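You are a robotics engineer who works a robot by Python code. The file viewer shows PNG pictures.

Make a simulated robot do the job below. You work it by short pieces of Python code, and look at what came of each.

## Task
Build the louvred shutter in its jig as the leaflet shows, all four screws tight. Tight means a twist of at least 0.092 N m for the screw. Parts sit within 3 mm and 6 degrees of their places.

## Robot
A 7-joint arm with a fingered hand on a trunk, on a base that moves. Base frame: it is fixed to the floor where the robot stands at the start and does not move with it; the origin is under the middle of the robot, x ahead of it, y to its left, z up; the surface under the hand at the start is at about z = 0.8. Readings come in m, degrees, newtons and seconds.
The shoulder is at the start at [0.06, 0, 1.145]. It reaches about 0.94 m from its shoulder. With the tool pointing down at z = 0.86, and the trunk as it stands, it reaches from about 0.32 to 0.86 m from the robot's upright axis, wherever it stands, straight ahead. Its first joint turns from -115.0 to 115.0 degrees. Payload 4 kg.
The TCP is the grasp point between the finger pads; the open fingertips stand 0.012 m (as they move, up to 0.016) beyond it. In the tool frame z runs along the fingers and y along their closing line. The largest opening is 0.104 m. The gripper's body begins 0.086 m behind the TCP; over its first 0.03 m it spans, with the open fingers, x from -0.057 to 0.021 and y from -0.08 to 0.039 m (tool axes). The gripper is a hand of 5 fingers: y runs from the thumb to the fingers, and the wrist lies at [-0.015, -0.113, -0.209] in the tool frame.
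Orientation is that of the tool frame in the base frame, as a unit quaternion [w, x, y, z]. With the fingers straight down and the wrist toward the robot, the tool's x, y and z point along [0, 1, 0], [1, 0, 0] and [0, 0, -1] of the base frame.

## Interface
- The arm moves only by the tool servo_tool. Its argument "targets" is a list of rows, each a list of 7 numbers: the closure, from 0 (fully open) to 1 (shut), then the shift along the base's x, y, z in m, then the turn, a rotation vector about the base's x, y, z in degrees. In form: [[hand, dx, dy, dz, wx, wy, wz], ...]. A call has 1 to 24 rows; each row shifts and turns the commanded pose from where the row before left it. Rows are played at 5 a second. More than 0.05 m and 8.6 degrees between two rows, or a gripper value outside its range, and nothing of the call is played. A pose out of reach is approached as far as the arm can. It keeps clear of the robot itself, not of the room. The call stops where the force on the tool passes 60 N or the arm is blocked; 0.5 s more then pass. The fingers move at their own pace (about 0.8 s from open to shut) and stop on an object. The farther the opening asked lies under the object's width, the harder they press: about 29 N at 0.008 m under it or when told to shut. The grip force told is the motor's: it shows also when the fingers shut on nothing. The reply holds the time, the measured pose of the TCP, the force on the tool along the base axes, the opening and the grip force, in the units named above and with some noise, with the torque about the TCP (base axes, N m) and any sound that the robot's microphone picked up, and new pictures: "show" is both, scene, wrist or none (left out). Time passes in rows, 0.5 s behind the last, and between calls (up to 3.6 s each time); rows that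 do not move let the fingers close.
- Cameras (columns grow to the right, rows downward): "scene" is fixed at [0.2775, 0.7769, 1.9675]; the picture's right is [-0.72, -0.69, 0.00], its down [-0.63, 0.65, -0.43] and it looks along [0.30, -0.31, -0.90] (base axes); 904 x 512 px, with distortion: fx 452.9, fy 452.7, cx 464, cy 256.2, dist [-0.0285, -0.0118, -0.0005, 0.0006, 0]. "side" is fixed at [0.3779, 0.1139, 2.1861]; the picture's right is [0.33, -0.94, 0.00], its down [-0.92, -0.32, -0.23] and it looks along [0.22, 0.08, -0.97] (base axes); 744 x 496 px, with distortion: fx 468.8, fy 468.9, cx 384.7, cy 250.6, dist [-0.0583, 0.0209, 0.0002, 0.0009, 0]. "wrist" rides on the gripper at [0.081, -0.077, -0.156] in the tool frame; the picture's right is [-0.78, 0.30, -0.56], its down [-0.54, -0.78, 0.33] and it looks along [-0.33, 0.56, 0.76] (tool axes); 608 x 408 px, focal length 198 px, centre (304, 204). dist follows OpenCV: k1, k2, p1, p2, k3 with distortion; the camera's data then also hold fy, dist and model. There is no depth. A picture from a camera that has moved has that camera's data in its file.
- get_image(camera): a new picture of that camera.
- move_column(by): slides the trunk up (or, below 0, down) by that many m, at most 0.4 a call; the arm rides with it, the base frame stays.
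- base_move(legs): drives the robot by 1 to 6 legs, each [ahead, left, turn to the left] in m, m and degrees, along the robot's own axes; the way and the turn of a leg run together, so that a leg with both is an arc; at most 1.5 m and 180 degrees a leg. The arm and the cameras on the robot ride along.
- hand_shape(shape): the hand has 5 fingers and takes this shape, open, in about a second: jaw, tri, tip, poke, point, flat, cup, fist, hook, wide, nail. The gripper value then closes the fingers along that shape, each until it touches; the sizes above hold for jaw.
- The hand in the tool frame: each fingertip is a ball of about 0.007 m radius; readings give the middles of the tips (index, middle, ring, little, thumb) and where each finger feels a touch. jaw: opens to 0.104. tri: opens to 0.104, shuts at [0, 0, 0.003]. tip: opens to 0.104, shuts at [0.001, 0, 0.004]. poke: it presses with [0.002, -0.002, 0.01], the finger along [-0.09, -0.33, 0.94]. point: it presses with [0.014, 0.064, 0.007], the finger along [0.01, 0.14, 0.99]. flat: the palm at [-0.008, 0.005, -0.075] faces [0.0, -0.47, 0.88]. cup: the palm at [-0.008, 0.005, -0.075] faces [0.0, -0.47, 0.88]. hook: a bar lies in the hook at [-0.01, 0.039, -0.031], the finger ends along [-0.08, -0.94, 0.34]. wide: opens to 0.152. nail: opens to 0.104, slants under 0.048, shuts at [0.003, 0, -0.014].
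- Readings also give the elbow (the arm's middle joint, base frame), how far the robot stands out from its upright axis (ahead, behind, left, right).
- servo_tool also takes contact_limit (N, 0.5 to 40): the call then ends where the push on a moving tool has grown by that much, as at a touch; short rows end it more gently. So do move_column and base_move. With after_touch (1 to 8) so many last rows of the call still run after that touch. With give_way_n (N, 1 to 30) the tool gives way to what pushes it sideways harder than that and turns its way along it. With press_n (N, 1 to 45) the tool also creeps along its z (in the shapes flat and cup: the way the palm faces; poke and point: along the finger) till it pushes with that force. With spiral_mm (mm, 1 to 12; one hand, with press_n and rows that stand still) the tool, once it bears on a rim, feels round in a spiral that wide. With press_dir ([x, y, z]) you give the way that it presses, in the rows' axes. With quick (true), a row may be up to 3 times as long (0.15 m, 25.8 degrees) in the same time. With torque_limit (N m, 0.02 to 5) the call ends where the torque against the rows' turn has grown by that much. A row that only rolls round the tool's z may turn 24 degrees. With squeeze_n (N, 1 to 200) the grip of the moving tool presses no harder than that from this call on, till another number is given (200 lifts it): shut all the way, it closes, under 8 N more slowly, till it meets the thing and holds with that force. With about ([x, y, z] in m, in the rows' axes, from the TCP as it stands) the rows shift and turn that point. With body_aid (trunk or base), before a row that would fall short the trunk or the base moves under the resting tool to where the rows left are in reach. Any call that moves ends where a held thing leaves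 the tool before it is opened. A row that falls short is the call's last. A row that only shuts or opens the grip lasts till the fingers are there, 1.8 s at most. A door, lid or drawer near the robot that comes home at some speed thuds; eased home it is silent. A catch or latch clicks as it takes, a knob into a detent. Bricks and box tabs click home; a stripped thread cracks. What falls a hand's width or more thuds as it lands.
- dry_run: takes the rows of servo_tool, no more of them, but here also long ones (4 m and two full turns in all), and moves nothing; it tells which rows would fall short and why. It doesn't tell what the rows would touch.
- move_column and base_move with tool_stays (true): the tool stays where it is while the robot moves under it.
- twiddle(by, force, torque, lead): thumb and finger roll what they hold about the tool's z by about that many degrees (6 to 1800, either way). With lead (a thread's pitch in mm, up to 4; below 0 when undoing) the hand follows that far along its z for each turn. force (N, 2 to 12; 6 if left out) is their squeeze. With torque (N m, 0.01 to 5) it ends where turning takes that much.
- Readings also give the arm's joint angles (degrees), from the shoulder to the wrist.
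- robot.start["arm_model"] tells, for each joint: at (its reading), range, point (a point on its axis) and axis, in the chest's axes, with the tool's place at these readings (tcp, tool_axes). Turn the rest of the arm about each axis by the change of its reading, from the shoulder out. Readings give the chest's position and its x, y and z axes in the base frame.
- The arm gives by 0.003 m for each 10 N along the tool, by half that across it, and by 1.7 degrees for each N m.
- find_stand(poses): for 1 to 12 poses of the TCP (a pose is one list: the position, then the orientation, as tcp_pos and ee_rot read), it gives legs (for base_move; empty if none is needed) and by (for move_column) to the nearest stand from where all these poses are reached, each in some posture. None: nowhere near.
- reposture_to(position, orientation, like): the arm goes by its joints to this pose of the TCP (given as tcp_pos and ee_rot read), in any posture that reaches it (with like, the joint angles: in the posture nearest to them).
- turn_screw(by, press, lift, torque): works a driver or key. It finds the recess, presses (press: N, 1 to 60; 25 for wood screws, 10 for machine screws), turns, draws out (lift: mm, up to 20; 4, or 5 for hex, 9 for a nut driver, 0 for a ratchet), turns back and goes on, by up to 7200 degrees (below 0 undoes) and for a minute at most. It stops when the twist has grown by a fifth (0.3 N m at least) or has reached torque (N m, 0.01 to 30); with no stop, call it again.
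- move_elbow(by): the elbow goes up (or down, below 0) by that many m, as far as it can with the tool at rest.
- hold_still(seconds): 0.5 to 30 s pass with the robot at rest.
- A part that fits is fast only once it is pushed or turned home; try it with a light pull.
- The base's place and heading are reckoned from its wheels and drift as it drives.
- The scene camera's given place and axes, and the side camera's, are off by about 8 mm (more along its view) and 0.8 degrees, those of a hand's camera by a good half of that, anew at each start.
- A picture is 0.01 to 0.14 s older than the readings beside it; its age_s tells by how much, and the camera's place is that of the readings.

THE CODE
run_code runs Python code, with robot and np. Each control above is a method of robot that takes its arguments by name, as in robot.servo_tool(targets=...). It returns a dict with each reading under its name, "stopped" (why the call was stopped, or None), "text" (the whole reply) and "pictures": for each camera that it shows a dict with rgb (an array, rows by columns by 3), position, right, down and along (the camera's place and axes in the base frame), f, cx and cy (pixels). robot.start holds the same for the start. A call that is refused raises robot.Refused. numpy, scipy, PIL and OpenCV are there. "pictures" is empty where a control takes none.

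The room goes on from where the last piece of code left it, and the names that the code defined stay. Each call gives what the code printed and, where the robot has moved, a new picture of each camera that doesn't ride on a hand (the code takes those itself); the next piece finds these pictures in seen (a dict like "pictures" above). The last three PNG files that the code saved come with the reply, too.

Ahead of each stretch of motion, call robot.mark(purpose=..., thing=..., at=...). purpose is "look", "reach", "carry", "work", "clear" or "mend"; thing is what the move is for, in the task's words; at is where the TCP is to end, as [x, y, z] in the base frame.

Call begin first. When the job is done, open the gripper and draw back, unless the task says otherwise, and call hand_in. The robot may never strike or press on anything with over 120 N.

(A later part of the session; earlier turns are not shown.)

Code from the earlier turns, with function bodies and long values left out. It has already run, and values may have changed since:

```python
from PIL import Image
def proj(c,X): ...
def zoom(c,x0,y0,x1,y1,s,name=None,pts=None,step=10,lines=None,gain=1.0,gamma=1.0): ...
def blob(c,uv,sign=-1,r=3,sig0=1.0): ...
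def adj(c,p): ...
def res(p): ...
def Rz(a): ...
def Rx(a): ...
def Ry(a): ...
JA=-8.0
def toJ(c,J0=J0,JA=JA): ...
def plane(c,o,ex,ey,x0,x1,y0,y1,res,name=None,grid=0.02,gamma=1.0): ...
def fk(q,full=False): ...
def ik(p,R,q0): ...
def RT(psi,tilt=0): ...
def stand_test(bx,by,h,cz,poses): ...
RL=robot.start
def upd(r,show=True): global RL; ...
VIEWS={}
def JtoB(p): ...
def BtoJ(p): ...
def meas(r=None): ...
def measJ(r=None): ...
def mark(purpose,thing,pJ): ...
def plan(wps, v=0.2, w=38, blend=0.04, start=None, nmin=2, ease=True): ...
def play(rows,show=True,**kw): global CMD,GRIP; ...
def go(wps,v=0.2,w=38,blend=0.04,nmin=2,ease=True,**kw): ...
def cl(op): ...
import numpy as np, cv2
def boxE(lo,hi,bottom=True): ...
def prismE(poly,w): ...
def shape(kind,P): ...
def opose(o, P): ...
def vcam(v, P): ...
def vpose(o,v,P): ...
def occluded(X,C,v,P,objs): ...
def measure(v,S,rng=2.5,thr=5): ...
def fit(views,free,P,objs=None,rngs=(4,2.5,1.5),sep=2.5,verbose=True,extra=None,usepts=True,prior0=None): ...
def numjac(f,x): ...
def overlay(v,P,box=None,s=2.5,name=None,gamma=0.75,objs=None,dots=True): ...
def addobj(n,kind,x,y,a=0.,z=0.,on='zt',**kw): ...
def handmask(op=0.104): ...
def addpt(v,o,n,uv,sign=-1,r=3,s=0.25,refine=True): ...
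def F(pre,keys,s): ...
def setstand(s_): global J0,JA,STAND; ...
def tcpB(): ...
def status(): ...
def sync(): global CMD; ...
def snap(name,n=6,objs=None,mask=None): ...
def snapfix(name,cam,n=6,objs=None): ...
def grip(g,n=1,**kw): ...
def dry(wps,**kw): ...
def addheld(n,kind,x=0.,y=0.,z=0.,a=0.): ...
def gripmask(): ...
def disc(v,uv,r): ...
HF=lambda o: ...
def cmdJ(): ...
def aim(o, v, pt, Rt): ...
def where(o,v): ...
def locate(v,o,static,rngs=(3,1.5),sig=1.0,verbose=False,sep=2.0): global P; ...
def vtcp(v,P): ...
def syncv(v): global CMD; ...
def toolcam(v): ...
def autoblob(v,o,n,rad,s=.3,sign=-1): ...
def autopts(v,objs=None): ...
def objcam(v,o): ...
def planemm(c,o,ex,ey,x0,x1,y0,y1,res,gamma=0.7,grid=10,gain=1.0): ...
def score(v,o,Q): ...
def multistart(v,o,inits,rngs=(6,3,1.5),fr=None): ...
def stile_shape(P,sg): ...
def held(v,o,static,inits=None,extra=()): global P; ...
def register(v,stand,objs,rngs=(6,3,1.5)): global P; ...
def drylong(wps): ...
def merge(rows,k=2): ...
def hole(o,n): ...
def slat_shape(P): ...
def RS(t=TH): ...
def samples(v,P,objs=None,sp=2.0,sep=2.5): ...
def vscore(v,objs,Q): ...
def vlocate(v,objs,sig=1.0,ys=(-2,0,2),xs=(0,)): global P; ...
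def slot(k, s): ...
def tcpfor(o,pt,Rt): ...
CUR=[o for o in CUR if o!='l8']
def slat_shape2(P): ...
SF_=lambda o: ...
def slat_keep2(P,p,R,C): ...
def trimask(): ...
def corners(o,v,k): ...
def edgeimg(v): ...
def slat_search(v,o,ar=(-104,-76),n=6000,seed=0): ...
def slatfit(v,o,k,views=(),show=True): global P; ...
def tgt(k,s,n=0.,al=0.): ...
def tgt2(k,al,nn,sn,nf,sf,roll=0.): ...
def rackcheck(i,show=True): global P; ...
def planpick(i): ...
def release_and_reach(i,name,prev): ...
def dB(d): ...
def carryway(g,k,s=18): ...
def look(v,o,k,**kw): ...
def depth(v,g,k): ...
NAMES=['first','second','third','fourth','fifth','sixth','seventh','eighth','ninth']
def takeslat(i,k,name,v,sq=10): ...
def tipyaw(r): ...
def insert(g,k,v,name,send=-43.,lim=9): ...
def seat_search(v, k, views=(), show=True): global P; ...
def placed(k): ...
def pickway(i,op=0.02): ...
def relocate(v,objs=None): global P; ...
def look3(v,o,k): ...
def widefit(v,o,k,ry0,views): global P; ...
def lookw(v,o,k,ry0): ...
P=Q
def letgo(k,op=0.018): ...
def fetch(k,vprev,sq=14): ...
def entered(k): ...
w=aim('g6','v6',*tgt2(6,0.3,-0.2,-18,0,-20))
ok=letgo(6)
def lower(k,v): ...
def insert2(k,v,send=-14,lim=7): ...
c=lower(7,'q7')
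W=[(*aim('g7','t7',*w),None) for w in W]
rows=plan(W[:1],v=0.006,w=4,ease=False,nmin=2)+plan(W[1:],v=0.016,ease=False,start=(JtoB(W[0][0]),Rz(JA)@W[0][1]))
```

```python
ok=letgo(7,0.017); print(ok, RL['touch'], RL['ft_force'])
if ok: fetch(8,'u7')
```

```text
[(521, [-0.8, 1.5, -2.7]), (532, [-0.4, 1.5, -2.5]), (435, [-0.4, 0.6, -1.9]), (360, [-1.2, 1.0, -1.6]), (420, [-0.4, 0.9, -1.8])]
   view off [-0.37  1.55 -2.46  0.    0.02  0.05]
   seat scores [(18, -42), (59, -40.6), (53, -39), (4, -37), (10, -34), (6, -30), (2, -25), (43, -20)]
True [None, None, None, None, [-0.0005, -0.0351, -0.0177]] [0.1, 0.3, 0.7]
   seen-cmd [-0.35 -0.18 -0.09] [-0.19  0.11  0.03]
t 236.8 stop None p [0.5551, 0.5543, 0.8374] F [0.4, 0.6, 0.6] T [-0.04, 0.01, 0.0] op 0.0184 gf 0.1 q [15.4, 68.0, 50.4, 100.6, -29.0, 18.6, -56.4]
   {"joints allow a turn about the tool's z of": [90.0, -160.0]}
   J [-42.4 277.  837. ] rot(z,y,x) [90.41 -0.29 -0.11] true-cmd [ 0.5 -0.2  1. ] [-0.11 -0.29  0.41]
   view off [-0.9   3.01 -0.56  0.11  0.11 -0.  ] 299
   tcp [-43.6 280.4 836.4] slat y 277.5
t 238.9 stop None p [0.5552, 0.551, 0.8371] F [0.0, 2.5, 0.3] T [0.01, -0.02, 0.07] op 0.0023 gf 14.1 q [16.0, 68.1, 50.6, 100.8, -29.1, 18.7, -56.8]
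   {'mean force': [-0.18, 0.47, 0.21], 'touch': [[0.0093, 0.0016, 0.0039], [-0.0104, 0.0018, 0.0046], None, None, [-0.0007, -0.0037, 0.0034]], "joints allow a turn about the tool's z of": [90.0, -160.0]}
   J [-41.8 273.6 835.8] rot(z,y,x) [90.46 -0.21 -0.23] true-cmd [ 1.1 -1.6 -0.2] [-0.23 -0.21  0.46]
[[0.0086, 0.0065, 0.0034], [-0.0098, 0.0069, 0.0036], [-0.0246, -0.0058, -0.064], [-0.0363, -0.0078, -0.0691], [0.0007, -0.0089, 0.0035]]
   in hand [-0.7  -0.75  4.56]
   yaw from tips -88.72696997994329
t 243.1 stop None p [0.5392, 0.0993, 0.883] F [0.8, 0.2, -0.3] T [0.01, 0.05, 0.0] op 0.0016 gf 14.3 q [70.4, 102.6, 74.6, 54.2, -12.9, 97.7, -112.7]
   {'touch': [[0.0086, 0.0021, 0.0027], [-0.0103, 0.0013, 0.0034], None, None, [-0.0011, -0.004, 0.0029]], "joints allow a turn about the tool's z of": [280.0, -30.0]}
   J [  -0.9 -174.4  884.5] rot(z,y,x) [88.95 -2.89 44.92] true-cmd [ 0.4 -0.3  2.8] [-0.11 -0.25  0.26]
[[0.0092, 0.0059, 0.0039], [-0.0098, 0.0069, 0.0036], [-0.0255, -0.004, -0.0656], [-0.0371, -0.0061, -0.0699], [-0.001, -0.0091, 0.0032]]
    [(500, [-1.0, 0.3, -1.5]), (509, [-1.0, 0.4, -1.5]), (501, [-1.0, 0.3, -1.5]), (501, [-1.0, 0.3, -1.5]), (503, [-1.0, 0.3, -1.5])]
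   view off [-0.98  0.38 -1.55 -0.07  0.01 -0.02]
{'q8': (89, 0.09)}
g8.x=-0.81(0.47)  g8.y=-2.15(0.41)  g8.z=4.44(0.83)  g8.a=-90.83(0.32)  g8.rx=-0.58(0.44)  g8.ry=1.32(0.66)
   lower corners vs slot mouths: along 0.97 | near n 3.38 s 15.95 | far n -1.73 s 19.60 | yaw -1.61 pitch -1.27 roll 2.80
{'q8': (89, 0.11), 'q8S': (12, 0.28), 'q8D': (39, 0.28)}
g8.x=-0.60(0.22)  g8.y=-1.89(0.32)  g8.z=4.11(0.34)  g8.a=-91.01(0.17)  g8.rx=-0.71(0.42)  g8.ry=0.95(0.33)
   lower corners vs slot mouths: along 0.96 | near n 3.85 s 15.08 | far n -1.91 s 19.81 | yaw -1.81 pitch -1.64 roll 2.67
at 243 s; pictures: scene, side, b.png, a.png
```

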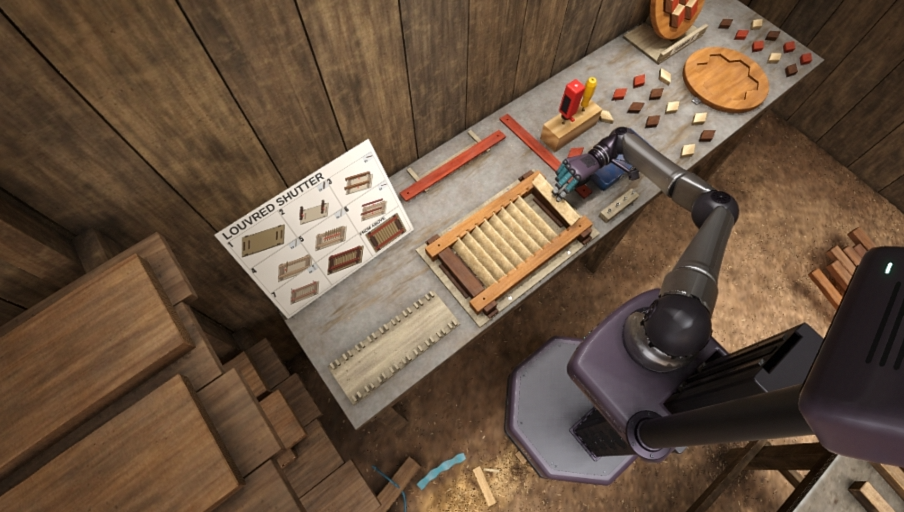

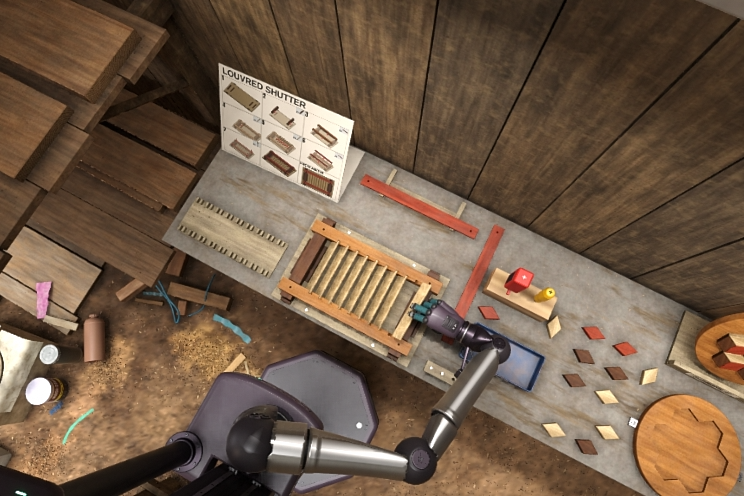

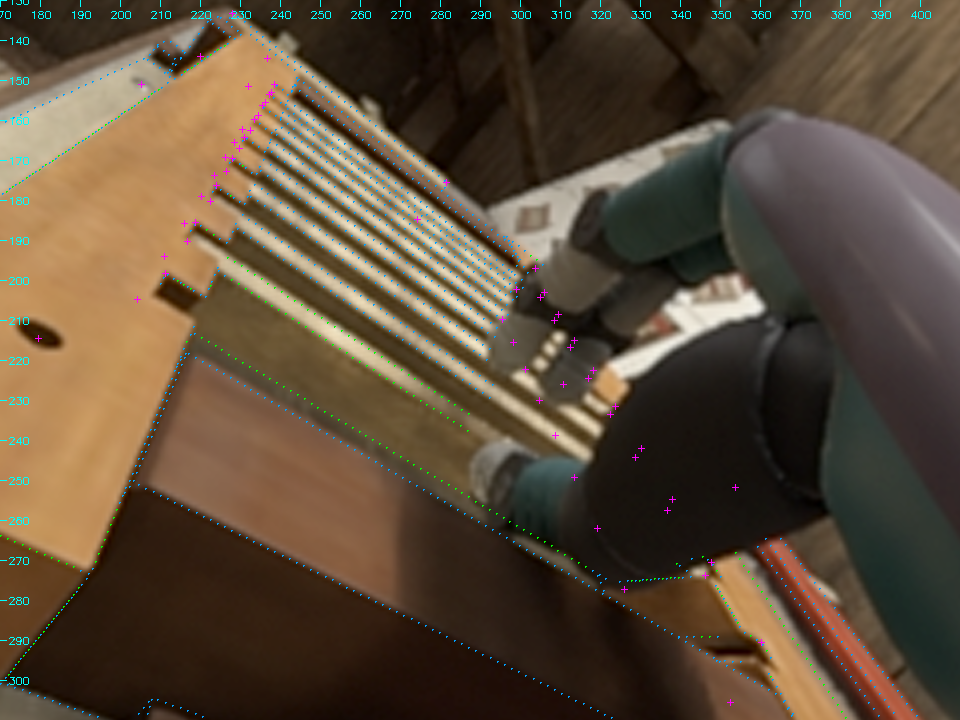

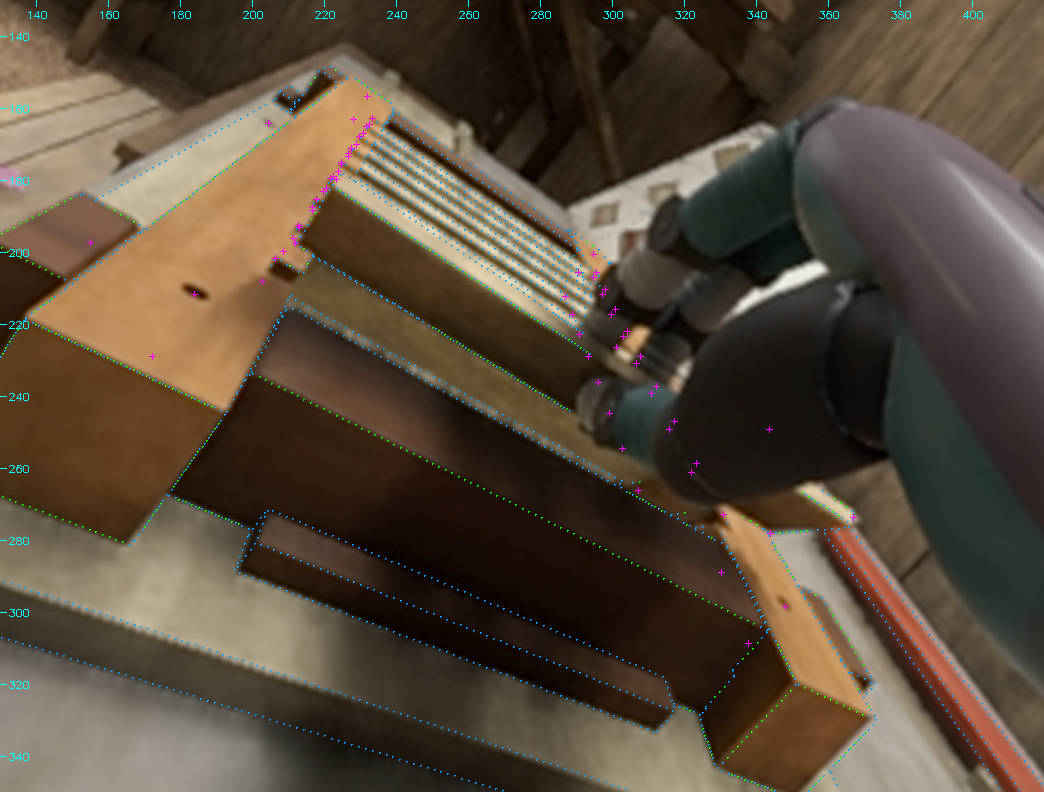

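```python
def lower(k,v):
    g='g%d'%k; syncv(v)
    w=aim(g,v,*tgt2(k,0.3,-1.3,4.0,-1.3,9))
    mark('carry',NAMES[k]+' slat',w[0])
    r=go([(*w,None)],v=0.035,w=15); print(r['fingertips'])
    return look3('r%d'%k,g,k)
c=lower(8,'q8')
```

```text
seen-cmd [-0.59 -0.03  1.06] [-0.18 -0.23  0.24]
t 244.1 stop None p [0.5399, 0.1072, 0.8756] F [0.5, 1.0, -0.3] T [0.01, 0.0, -0.01] op 0.002 gf 14.2 q [70.2, 102.2, 73.9, 55.7, -14.7, 96.2, -114.3]
   {'touch': [[0.009, 0.0022, 0.0024], [-0.0108, 0.0012, 0.0043], None, None, [-0.0007, -0.0046, 0.0036]], "joints allow a turn about the tool's z of": [300.0, -60.0]}
   J [  -1.2 -167.7  875.4] rot(z,y,x) [90.52 -2.96 42.8 ] true-cmd [ 1.3 -0.2  1.4] [ 0.6   0.08 -0.22]
[[0.008, 0.0062, 0.0034], [-0.0107, 0.0054, 0.0045], [-0.0255, -0.004, -0.0656], [-0.0371, -0.0061, -0.0699], [-0.0006, -0.01, 0.0026]]
    [(508, [-1.0, 0.6, -1.0]), (529, [-1.0, 0.7, -1.1]), (505, [-1.0, 0.6, -1.0]), (507, [-1.0, 0.6, -1.0]), (537, [-1.0, 0.8, -1.3])]
   view off [-0.97  0.83 -1.27 -0.02 -0.02 -0.04]
{'r8': (107, 0.09)}
g8.x=-1.15(0.47)  g8.y=-2.25(0.45)  g8.z=4.23(0.82)  g8.a=-92.12(0.37)  g8.rx=-0.74(0.44)  g8.ry=1.07(0.77)
   lower corners vs slot mouths: along 1.06 | near n 1.01 s 3.89 | far n -3.14 s 8.84 | yaw -1.34 pitch -1.63 roll 0.56
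{'r8': (107, 0.09), 'r8S': (28, 0.14), 'r8D': (44, 0.44)}
g8.x=-1.20(0.21)  g8.y=-2.17(0.30)  g8.z=4.45(0.31)  g8.a=-92.13(0.16)  g8.rx=-0.82(0.40)  g8.ry=0.98(0.33)
   lower corners vs slot mouths: along 1.03 | near n 0.92 s 3.97 | far n -3.26 s 9.19 | yaw -1.35 pitch -1.72 roll 0.48
at 244 s; pictures: scene, side, a.png
```

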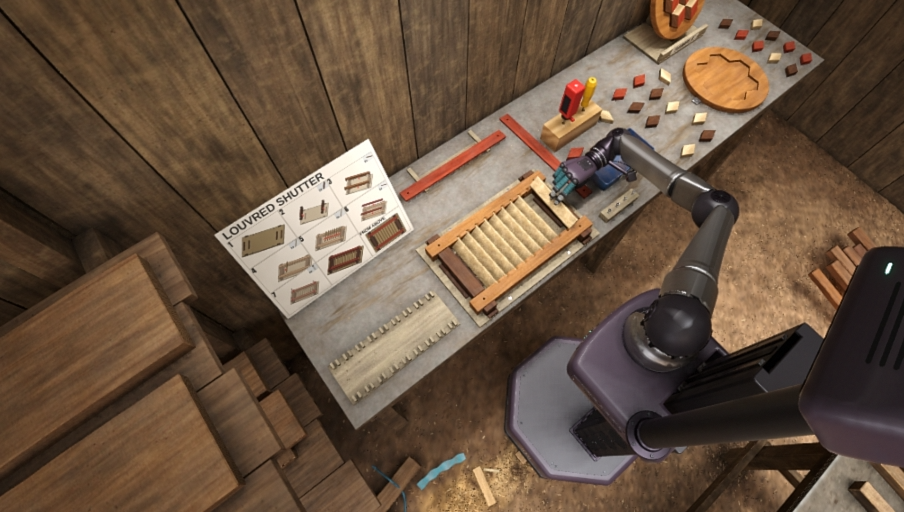

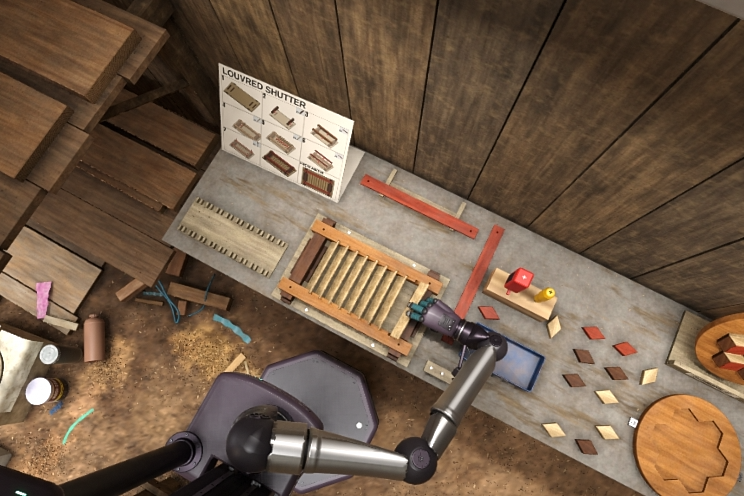

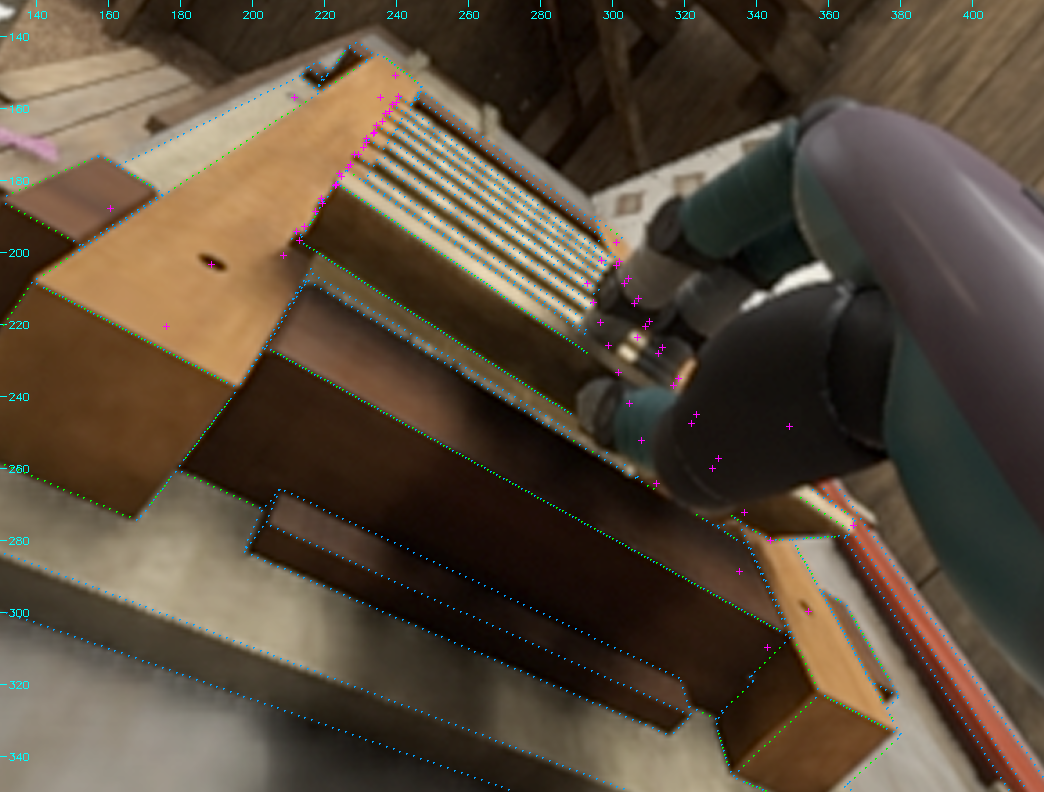

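```python
syncv('r8')
w=aim('g8','r8',*tgt2(8,0.0,-0.9,2.3,-0.7,5))
mark('carry','ninth slat',w[0])
r=go([(*w,None)],v=0.012,w=5,ease=False)
c=look3('s8v','g8',8)
```

```text
seen-cmd [0.42 0.52 0.12] [ 0.58  0.05 -0.26]
t 245.0 stop None p [0.5393, 0.1083, 0.8737] F [-0.2, 0.8, -0.4] T [0.0, 0.02, -0.02] op 0.002 gf 13.9 q [69.4, 101.9, 73.7, 55.4, -15.4, 96.7, -115.0]
   {'touch': [[0.0088, 0.002, 0.003], [-0.0108, 0.0015, 0.0043], None, None, [-0.0007, -0.0048, 0.0032]], "joints allow a turn about the tool's z of": [310.0, -50.0]}
   J [  -1.5 -164.7  873.2] rot(z,y,x) [91.85 -2.18 41.85] true-cmd [ 1.1 -0.1  0.8] [-0.48  0.   -0.07]
    [(523, [-0.8, -0.1, -1.0]), (553, [-0.8, 0.1, -1.2]), (522, [-0.7, -0.2, -1.0]), (533, [-0.9, -0.1, -1.0]), (542, [-0.7, 0.0, -1.2])]
   view off [-0.77  0.05 -1.19 -0.01  0.01 -0.02]
{'s8v': (137, 0.07)}
g8.x=-1.14(0.46)  g8.y=-2.23(0.27)  g8.z=4.24(0.80)  g8.a=-92.32(0.31)  g8.rx=-0.76(0.42)  g8.ry=1.14(0.66)
   lower corners vs slot mouths: along 0.40 | near n -1.03 s 2.04 | far n -1.60 s 4.40 | yaw -0.19 pitch -0.77 roll -0.43
{'s8v': (137, 0.08), 's8vS': (29, 0.15), 's8vD': (49, 0.38)}
g8.x=-1.17(0.20)  g8.y=-2.21(0.21)  g8.z=4.44(0.33)  g8.a=-92.34(0.16)  g8.rx=-0.85(0.37)  g8.ry=0.97(0.34)
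   lower corners vs slot mouths: along 0.47 | near n -1.09 s 1.99 | far n -1.71 s 4.87 | yaw -0.21 pitch -0.94 roll -0.52
at 245 s; pictures: scene, side, a.png
```

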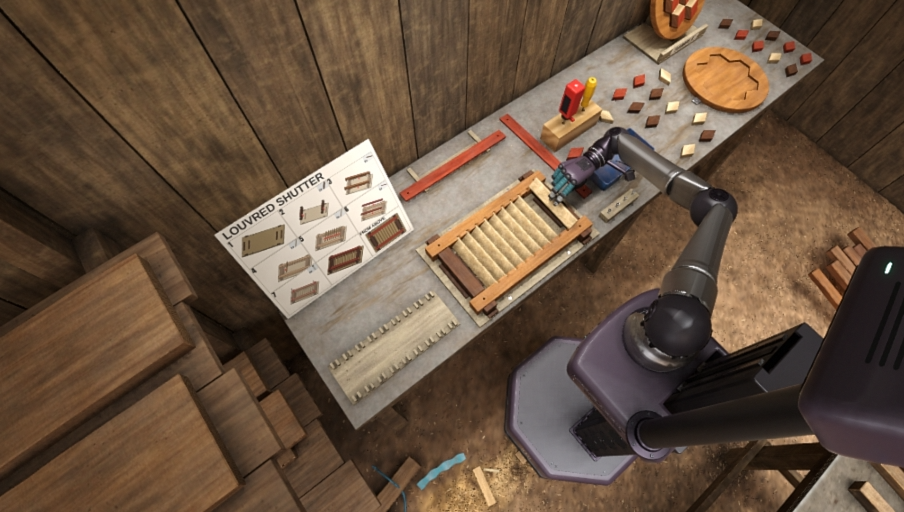

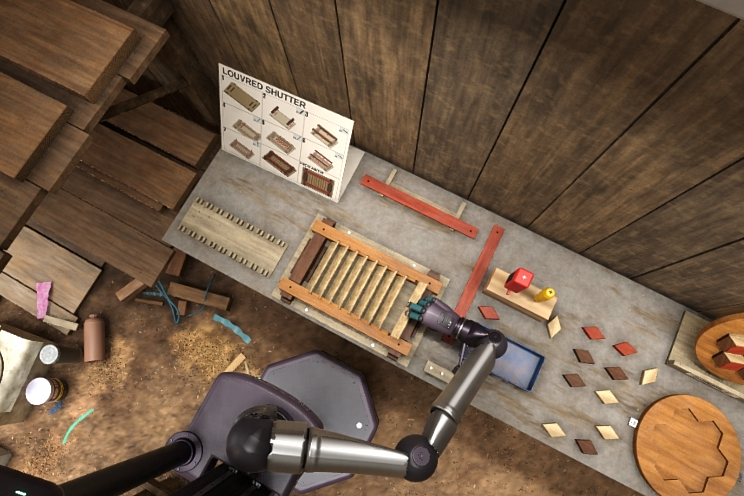

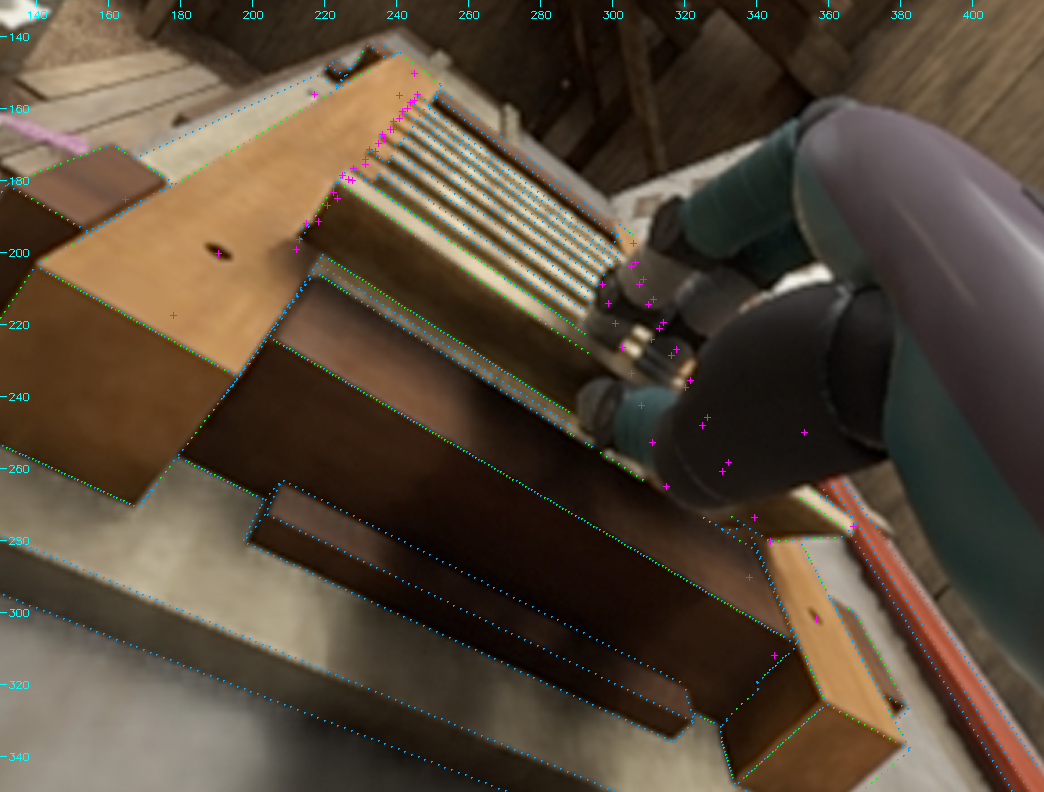

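```python
syncv('s8v')
W=[tgt2(8,-0.3,-0.3,-1,-0.6,1.5),tgt2(8,-0.4,0,-5,0,-4),tgt2(8,-0.3,0.1,-11.5,0.1,-11.5)]
W=[(*aim('g8','s8v',*w),None) for w in W]
mark('carry','ninth slat',W[-1][0])
r=go(W,v=0.009,w=4,ease=False,blend=0.001,contact_limit=6)
lookw('t8','g8',8,1)
```

```text
seen-cmd [ 0.41 -0.11 -0.4 ] [-0.49  0.01 -0.09]
t 247.6 stop stopped in row 9: the force on the tool changed by as much as was asked; the commanded pose now lies on the row's line, as far along as the tool got p [0.5405, 0.1178, 0.8662] F [0.6, 1.6, 0.1] T [0.01, -0.03, 0.02] op 0.0019 gf 14.1 q [68.3, 102.7, 73.2, 55.0, -15.3, 96.9, -115.2]
   {'touch': [[0.0082, 0.0019, 0.0035], [-0.0112, 0.002, 0.0043], None, None, [-0.0026, -0.0045, 0.0028]], "joints allow a turn about the tool's z of": [310.0, -50.0], 'stopped in row 9': "the force on the tool changed by as much as was asked; the commanded pose now lies on the row's line, as far along as the tool got"}
   J [  -1.6 -156.9  864.9] rot(z,y,x) [92.21 -1.1  42.39] true-cmd [-0.2 -1.7 -1.3] [-0.15 -0.22 -0.  ]
    [(466, [-1.2, 1.7, -0.6]), (504, [-1.4, 1.9, -0.7]), (379, [-0.8, 1.1, -0.3]), (492, [-1.3, 1.8, -0.7]), (522, [-1.1, 2.0, -0.8])]
   view off [-1.09  1.98 -0.8  -0.01  0.01 -0.05]
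[ -1.7  -2.4   7.2 -92.3  -1.1   1.3] 696 119 [ -0.6  -2.7   4.4 -92.2  -3.2   0.6]
[ -1.4  -2.4   6.6 -92.5  -1.2   0.9] 697 119 [ -0.6  -2.7   4.3 -92.2  -3.3   0.6]
[ -1.4  -2.5   6.5 -92.5  -1.1   1. ] 696 120 [ -0.6  -2.7   4.3 -92.2  -3.2   0.6]
   lower corners vs slot mouths: along 0.24 | near n -0.37 s -9.41 | far n 0.44 s -8.70 | yaw 0.26 pitch -0.24 roll -2.37
at 248 s; pictures: scene, side, a.png
```

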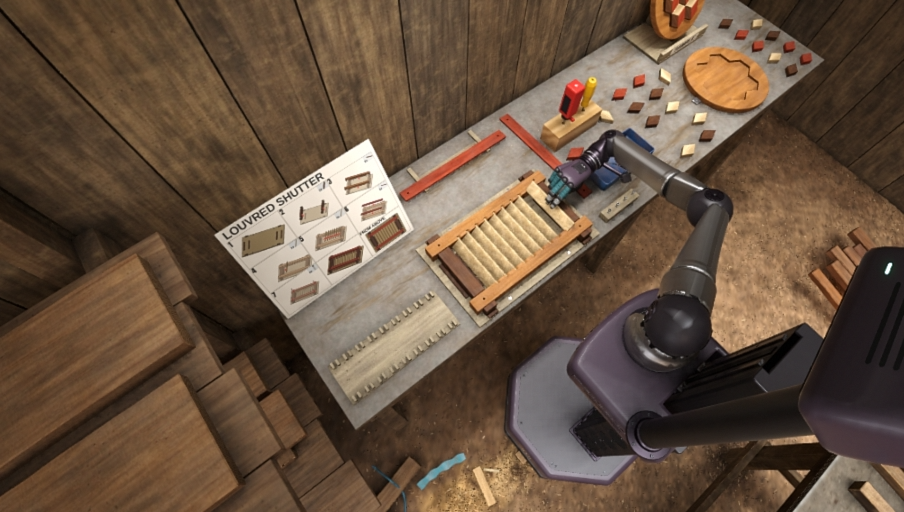

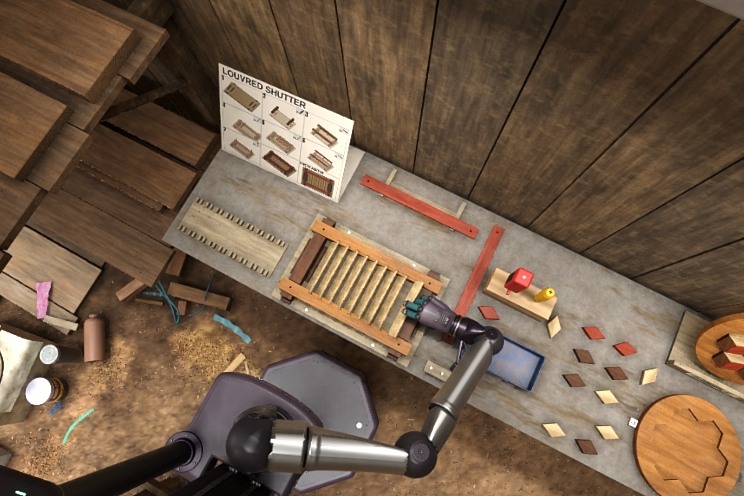

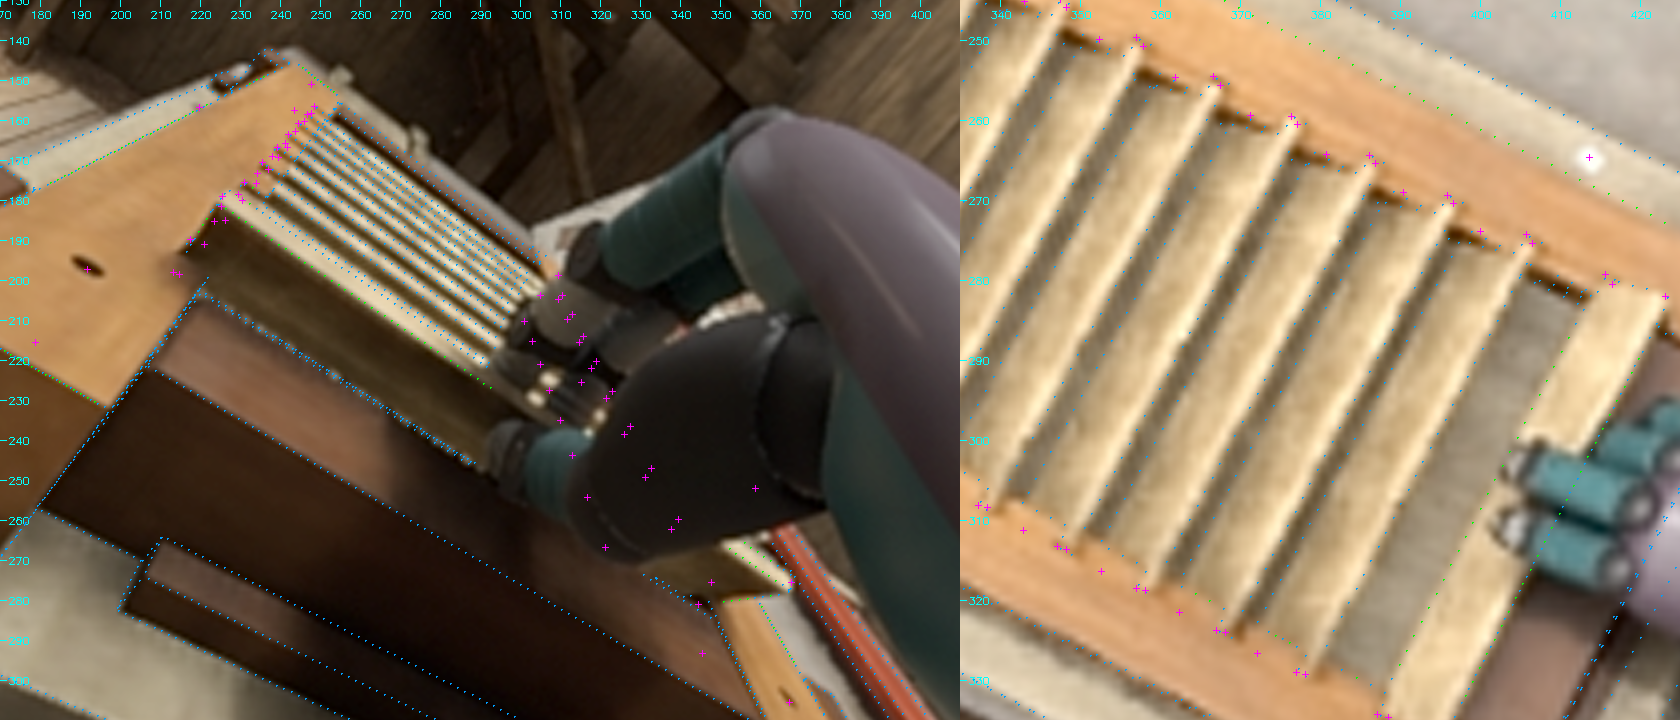

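```python
p0,R0=slot(8,0); NN=R0[:,1]
mark('clear','ninth slat',cmdJ()[0]+NN*0.002)
r=play([[cl(0.013)]+dB(NN*0.002)+[0,0,0],[cl(0.013),0,0,0,0,0,0]])
def seatcheck(k,v):
    n='s%d'%k; placed(k); snap(v,objs=CUR,mask=trimask()); relocate(v); sc=[]
    for s in(-42,-40.6,-39,-37,-34,-30,-25,-20,-15,-10):
        Q=dict(P); p,R=slot(k,s); Q[n+'.y']=p[1]; Q[n+'.z']=p[2]-P['zt']; sc.append((round(vscore(v,[n],Q)),s))
    print('   seat scores',sc)
    overlay(v,P,(170,130,410,310),4,'b.png',objs=[n,'SF','SN'])
seatcheck(8,'u8')
```

```text
t 248.5 stop None p [0.5407, 0.1178, 0.8658] F [-0.1, 1.0, 2.1] T [0.02, -0.02, -0.01] op 0.0102 gf 0.0 q [68.5, 102.7, 73.2, 55.3, -15.3, 96.8, -115.2]
   {'touch': [None, None, None, None, [0.001, -0.0149, 0.011]], "joints allow a turn about the tool's z of": [310.0, -60.0]}
   J [  -1.6 -155.7  865.8] rot(z,y,x) [92.15 -1.09 42.4 ] true-cmd [-0.2 -2.  -1.7] [-0.14 -0.17 -0.03]
    [(503, [-1.9, 0.9, -0.9]), (546, [-1.8, 1.1, -1.0]), (451, [-1.6, 0.6, -0.8]), (496, [-1.9, 0.8, -0.8]), (539, [-1.7, 1.1, -1.1])]
   view off [-1.75  1.05 -1.03 -0.   -0.06 -0.03]
   seat scores [(4, -42), (36, -40.6), (81, -39), (16, -37), (5, -34), (44, -30), (4, -25), (3, -20), (15, -15), (43, -10)]
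at 248 s; pictures: scene, side, b.png
```

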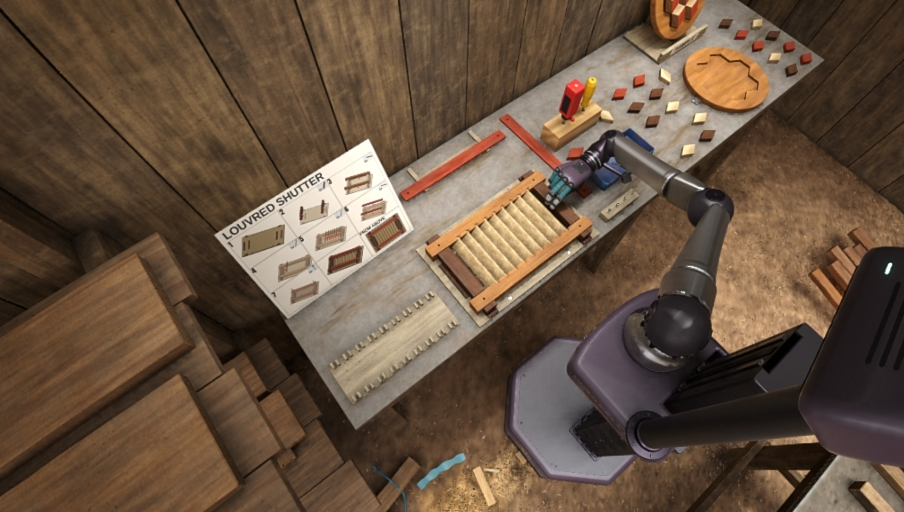

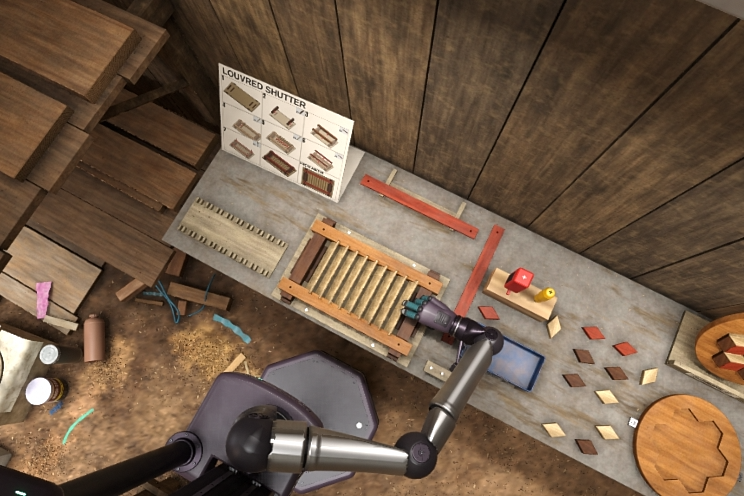

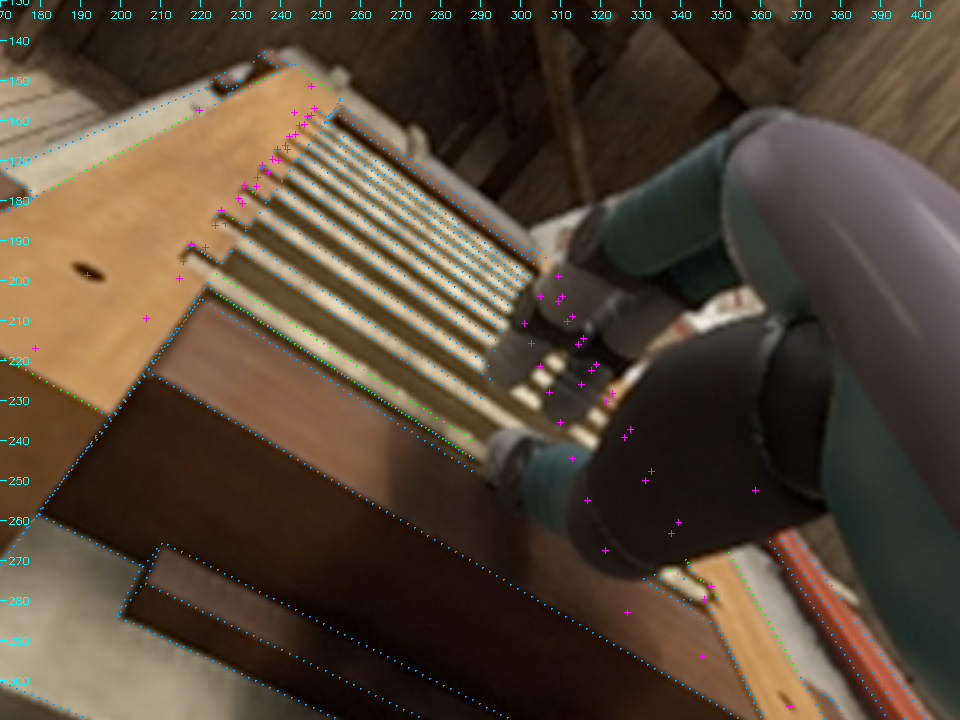

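```python
print({k:round(v,2) for k,v in P.items() if k.startswith(('c1.','c2.','std.','blk.')) or (k[0]=='c' and '.' not in k) or k.startswith(('zt','bL','bW','bH','dL','dW','dH'))})
for name,pt in(('c1',[304.5,-40,816]),('c2',[140,-292,806]),('drv',[186,-381,950]),('blk',[-112,-340,820])):
    res=[]
    for v,c in VIEWS.items():
        if c.get('cam') in('S','D'): continue
        cc=vcam(v,P); d=np.array(pt)-cc['position']; z=d@cc['along']
        if z<30: continue
        u=proj(cc,np.array([pt],float))[0]
        if 10<u[0]<598 and 10<u[1]<398 and c['mask'][int(u[1]),int(u[0])]==0: res.append((round(z),v,np.round(u).tolist(),np.round(cc['position']).tolist()))
    print(name,sorted(res)[:6])
a=snapfix('_s','scene',n=10); b=snapfix('_d','side',n=10)
Image.fromarray(np.hstack([zoom(a,390,60,620,220,4),zoom(b,350,160,570,320,4)])).save('a.png')
```

```text
{'zt': 799.35, 'cL': 389.91, 'cW': 34.71, 'cH': 6.83, 'bW': 30.0, 'bL': 134.0, 'bH': 18.0, 'c1.x': 304.51, 'c1.y': -39.9, 'c1.a': -0.05, 'c1.z': 9.57, 'c2.x': 166.78, 'c2.y': -292.19, 'c2.a': -89.2, 'c2.z': 0.0, 'blk.x': -112.0, 'blk.y': -337.0, 'blk.a': 0.0, 'blk.z': 0.0, 'std.x': 187.0, 'std.y': -421.0, 'std.a': 0.0, 'std.z': 0.0}
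c1 [(283, 'l', [340.0, 160.0], [79.0, 55.0, 981.0]), (294, 'q3', [434.0, 373.0], [-87.0, -180.0, 935.0]), (315, 'q4', [418.0, 360.0], [-84.0, -215.0, 931.0]), (341, 'v', [355.0, 152.0], [9.0, 81.0, 991.0]), (343, 'x', [62.0, 64.0], [47.0, -384.0, 1225.0]), (353, 't6', [411.0, 321.0], [-83.0, -258.0, 908.0])]
c2 [(306, 'i', [410.0, 350.0], [99.0, 59.0, 1023.0]), (342, 'x', [145.0, 216.0], [47.0, -384.0, 1225.0])]
drv [(377, 'ac', [544.0, 212.0], [-186.0, 81.0, 984.0]), (398, 'ab', [524.0, 210.0], [-186.0, 83.0, 1007.0]), (412, 'z', [511.0, 207.0], [-182.0, 84.0, 1031.0]), (414, 'aa', [510.0, 210.0], [-182.0, 86.0, 1022.0])]
blk [(501, '0', [368.0, 311.0], [-286.0, 78.0, 1203.0])]
at 248 s; pictures: a.png
```

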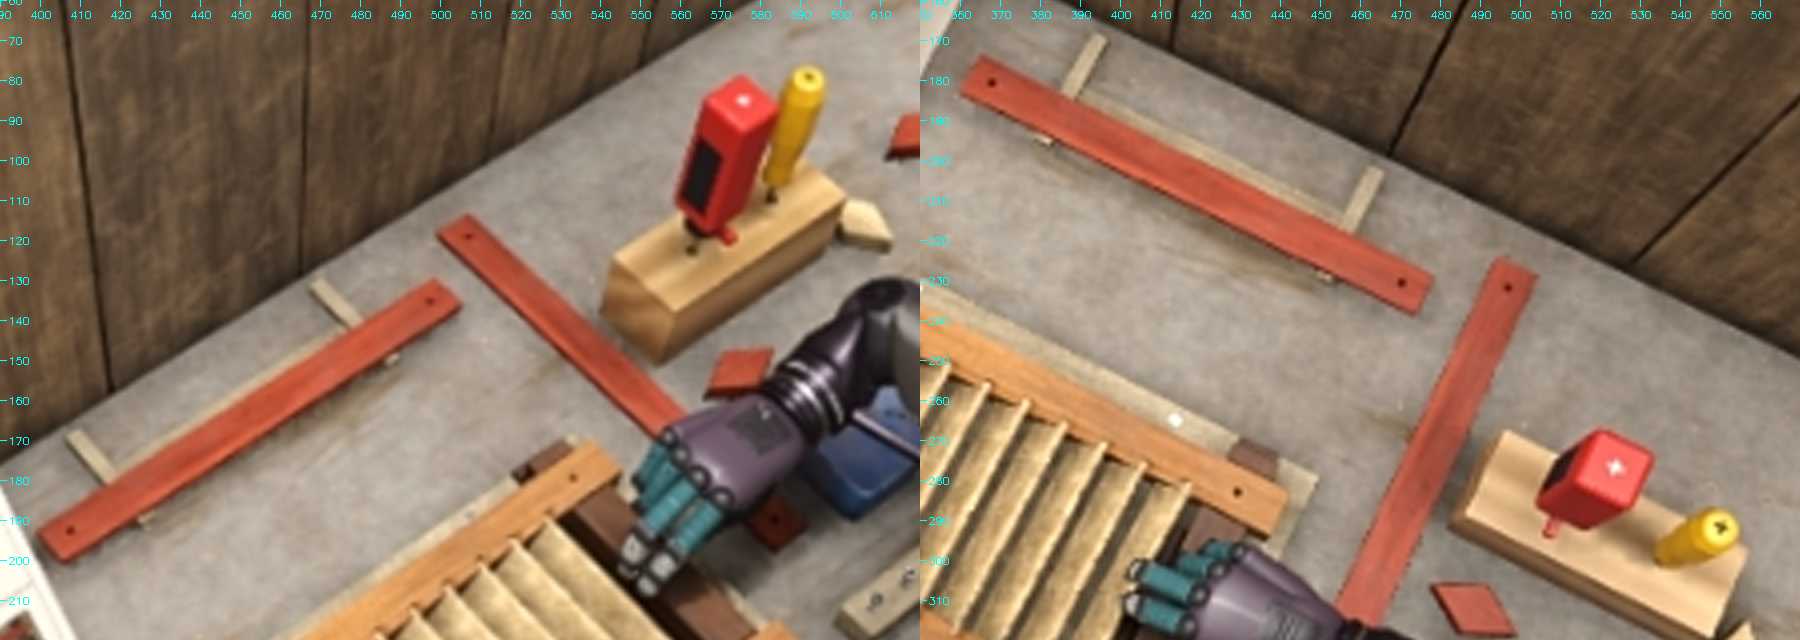

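```python
a=zoom(VIEWS['l'],250,90,480,280,4,gamma=0.7); b=zoom(VIEWS['x'],0,0,230,190,4,gamma=0.7)
Image.fromarray(np.hstack([a,b])).save('a.png')
ims=[]
for v in('_s','_d','l'):
    c=vcam(v,P); ims.append(planemm(c,np.array([0,0,803.]),np.array([0,-1.,0]),np.array([1.,0,0]),-180,260,260,400,0.35,grid=20))
Image.fromarray(np.vstack(ims)).save('b.png')
Image.fromarray(cv2.resize(VIEWS['x']['rgb'].astype(np.uint8),None,fx=2,fy=2,interpolation=cv2.INTER_CUBIC)).save('c.png')
```

```text
at 248 s; pictures: a.png, b.png, c.png
```

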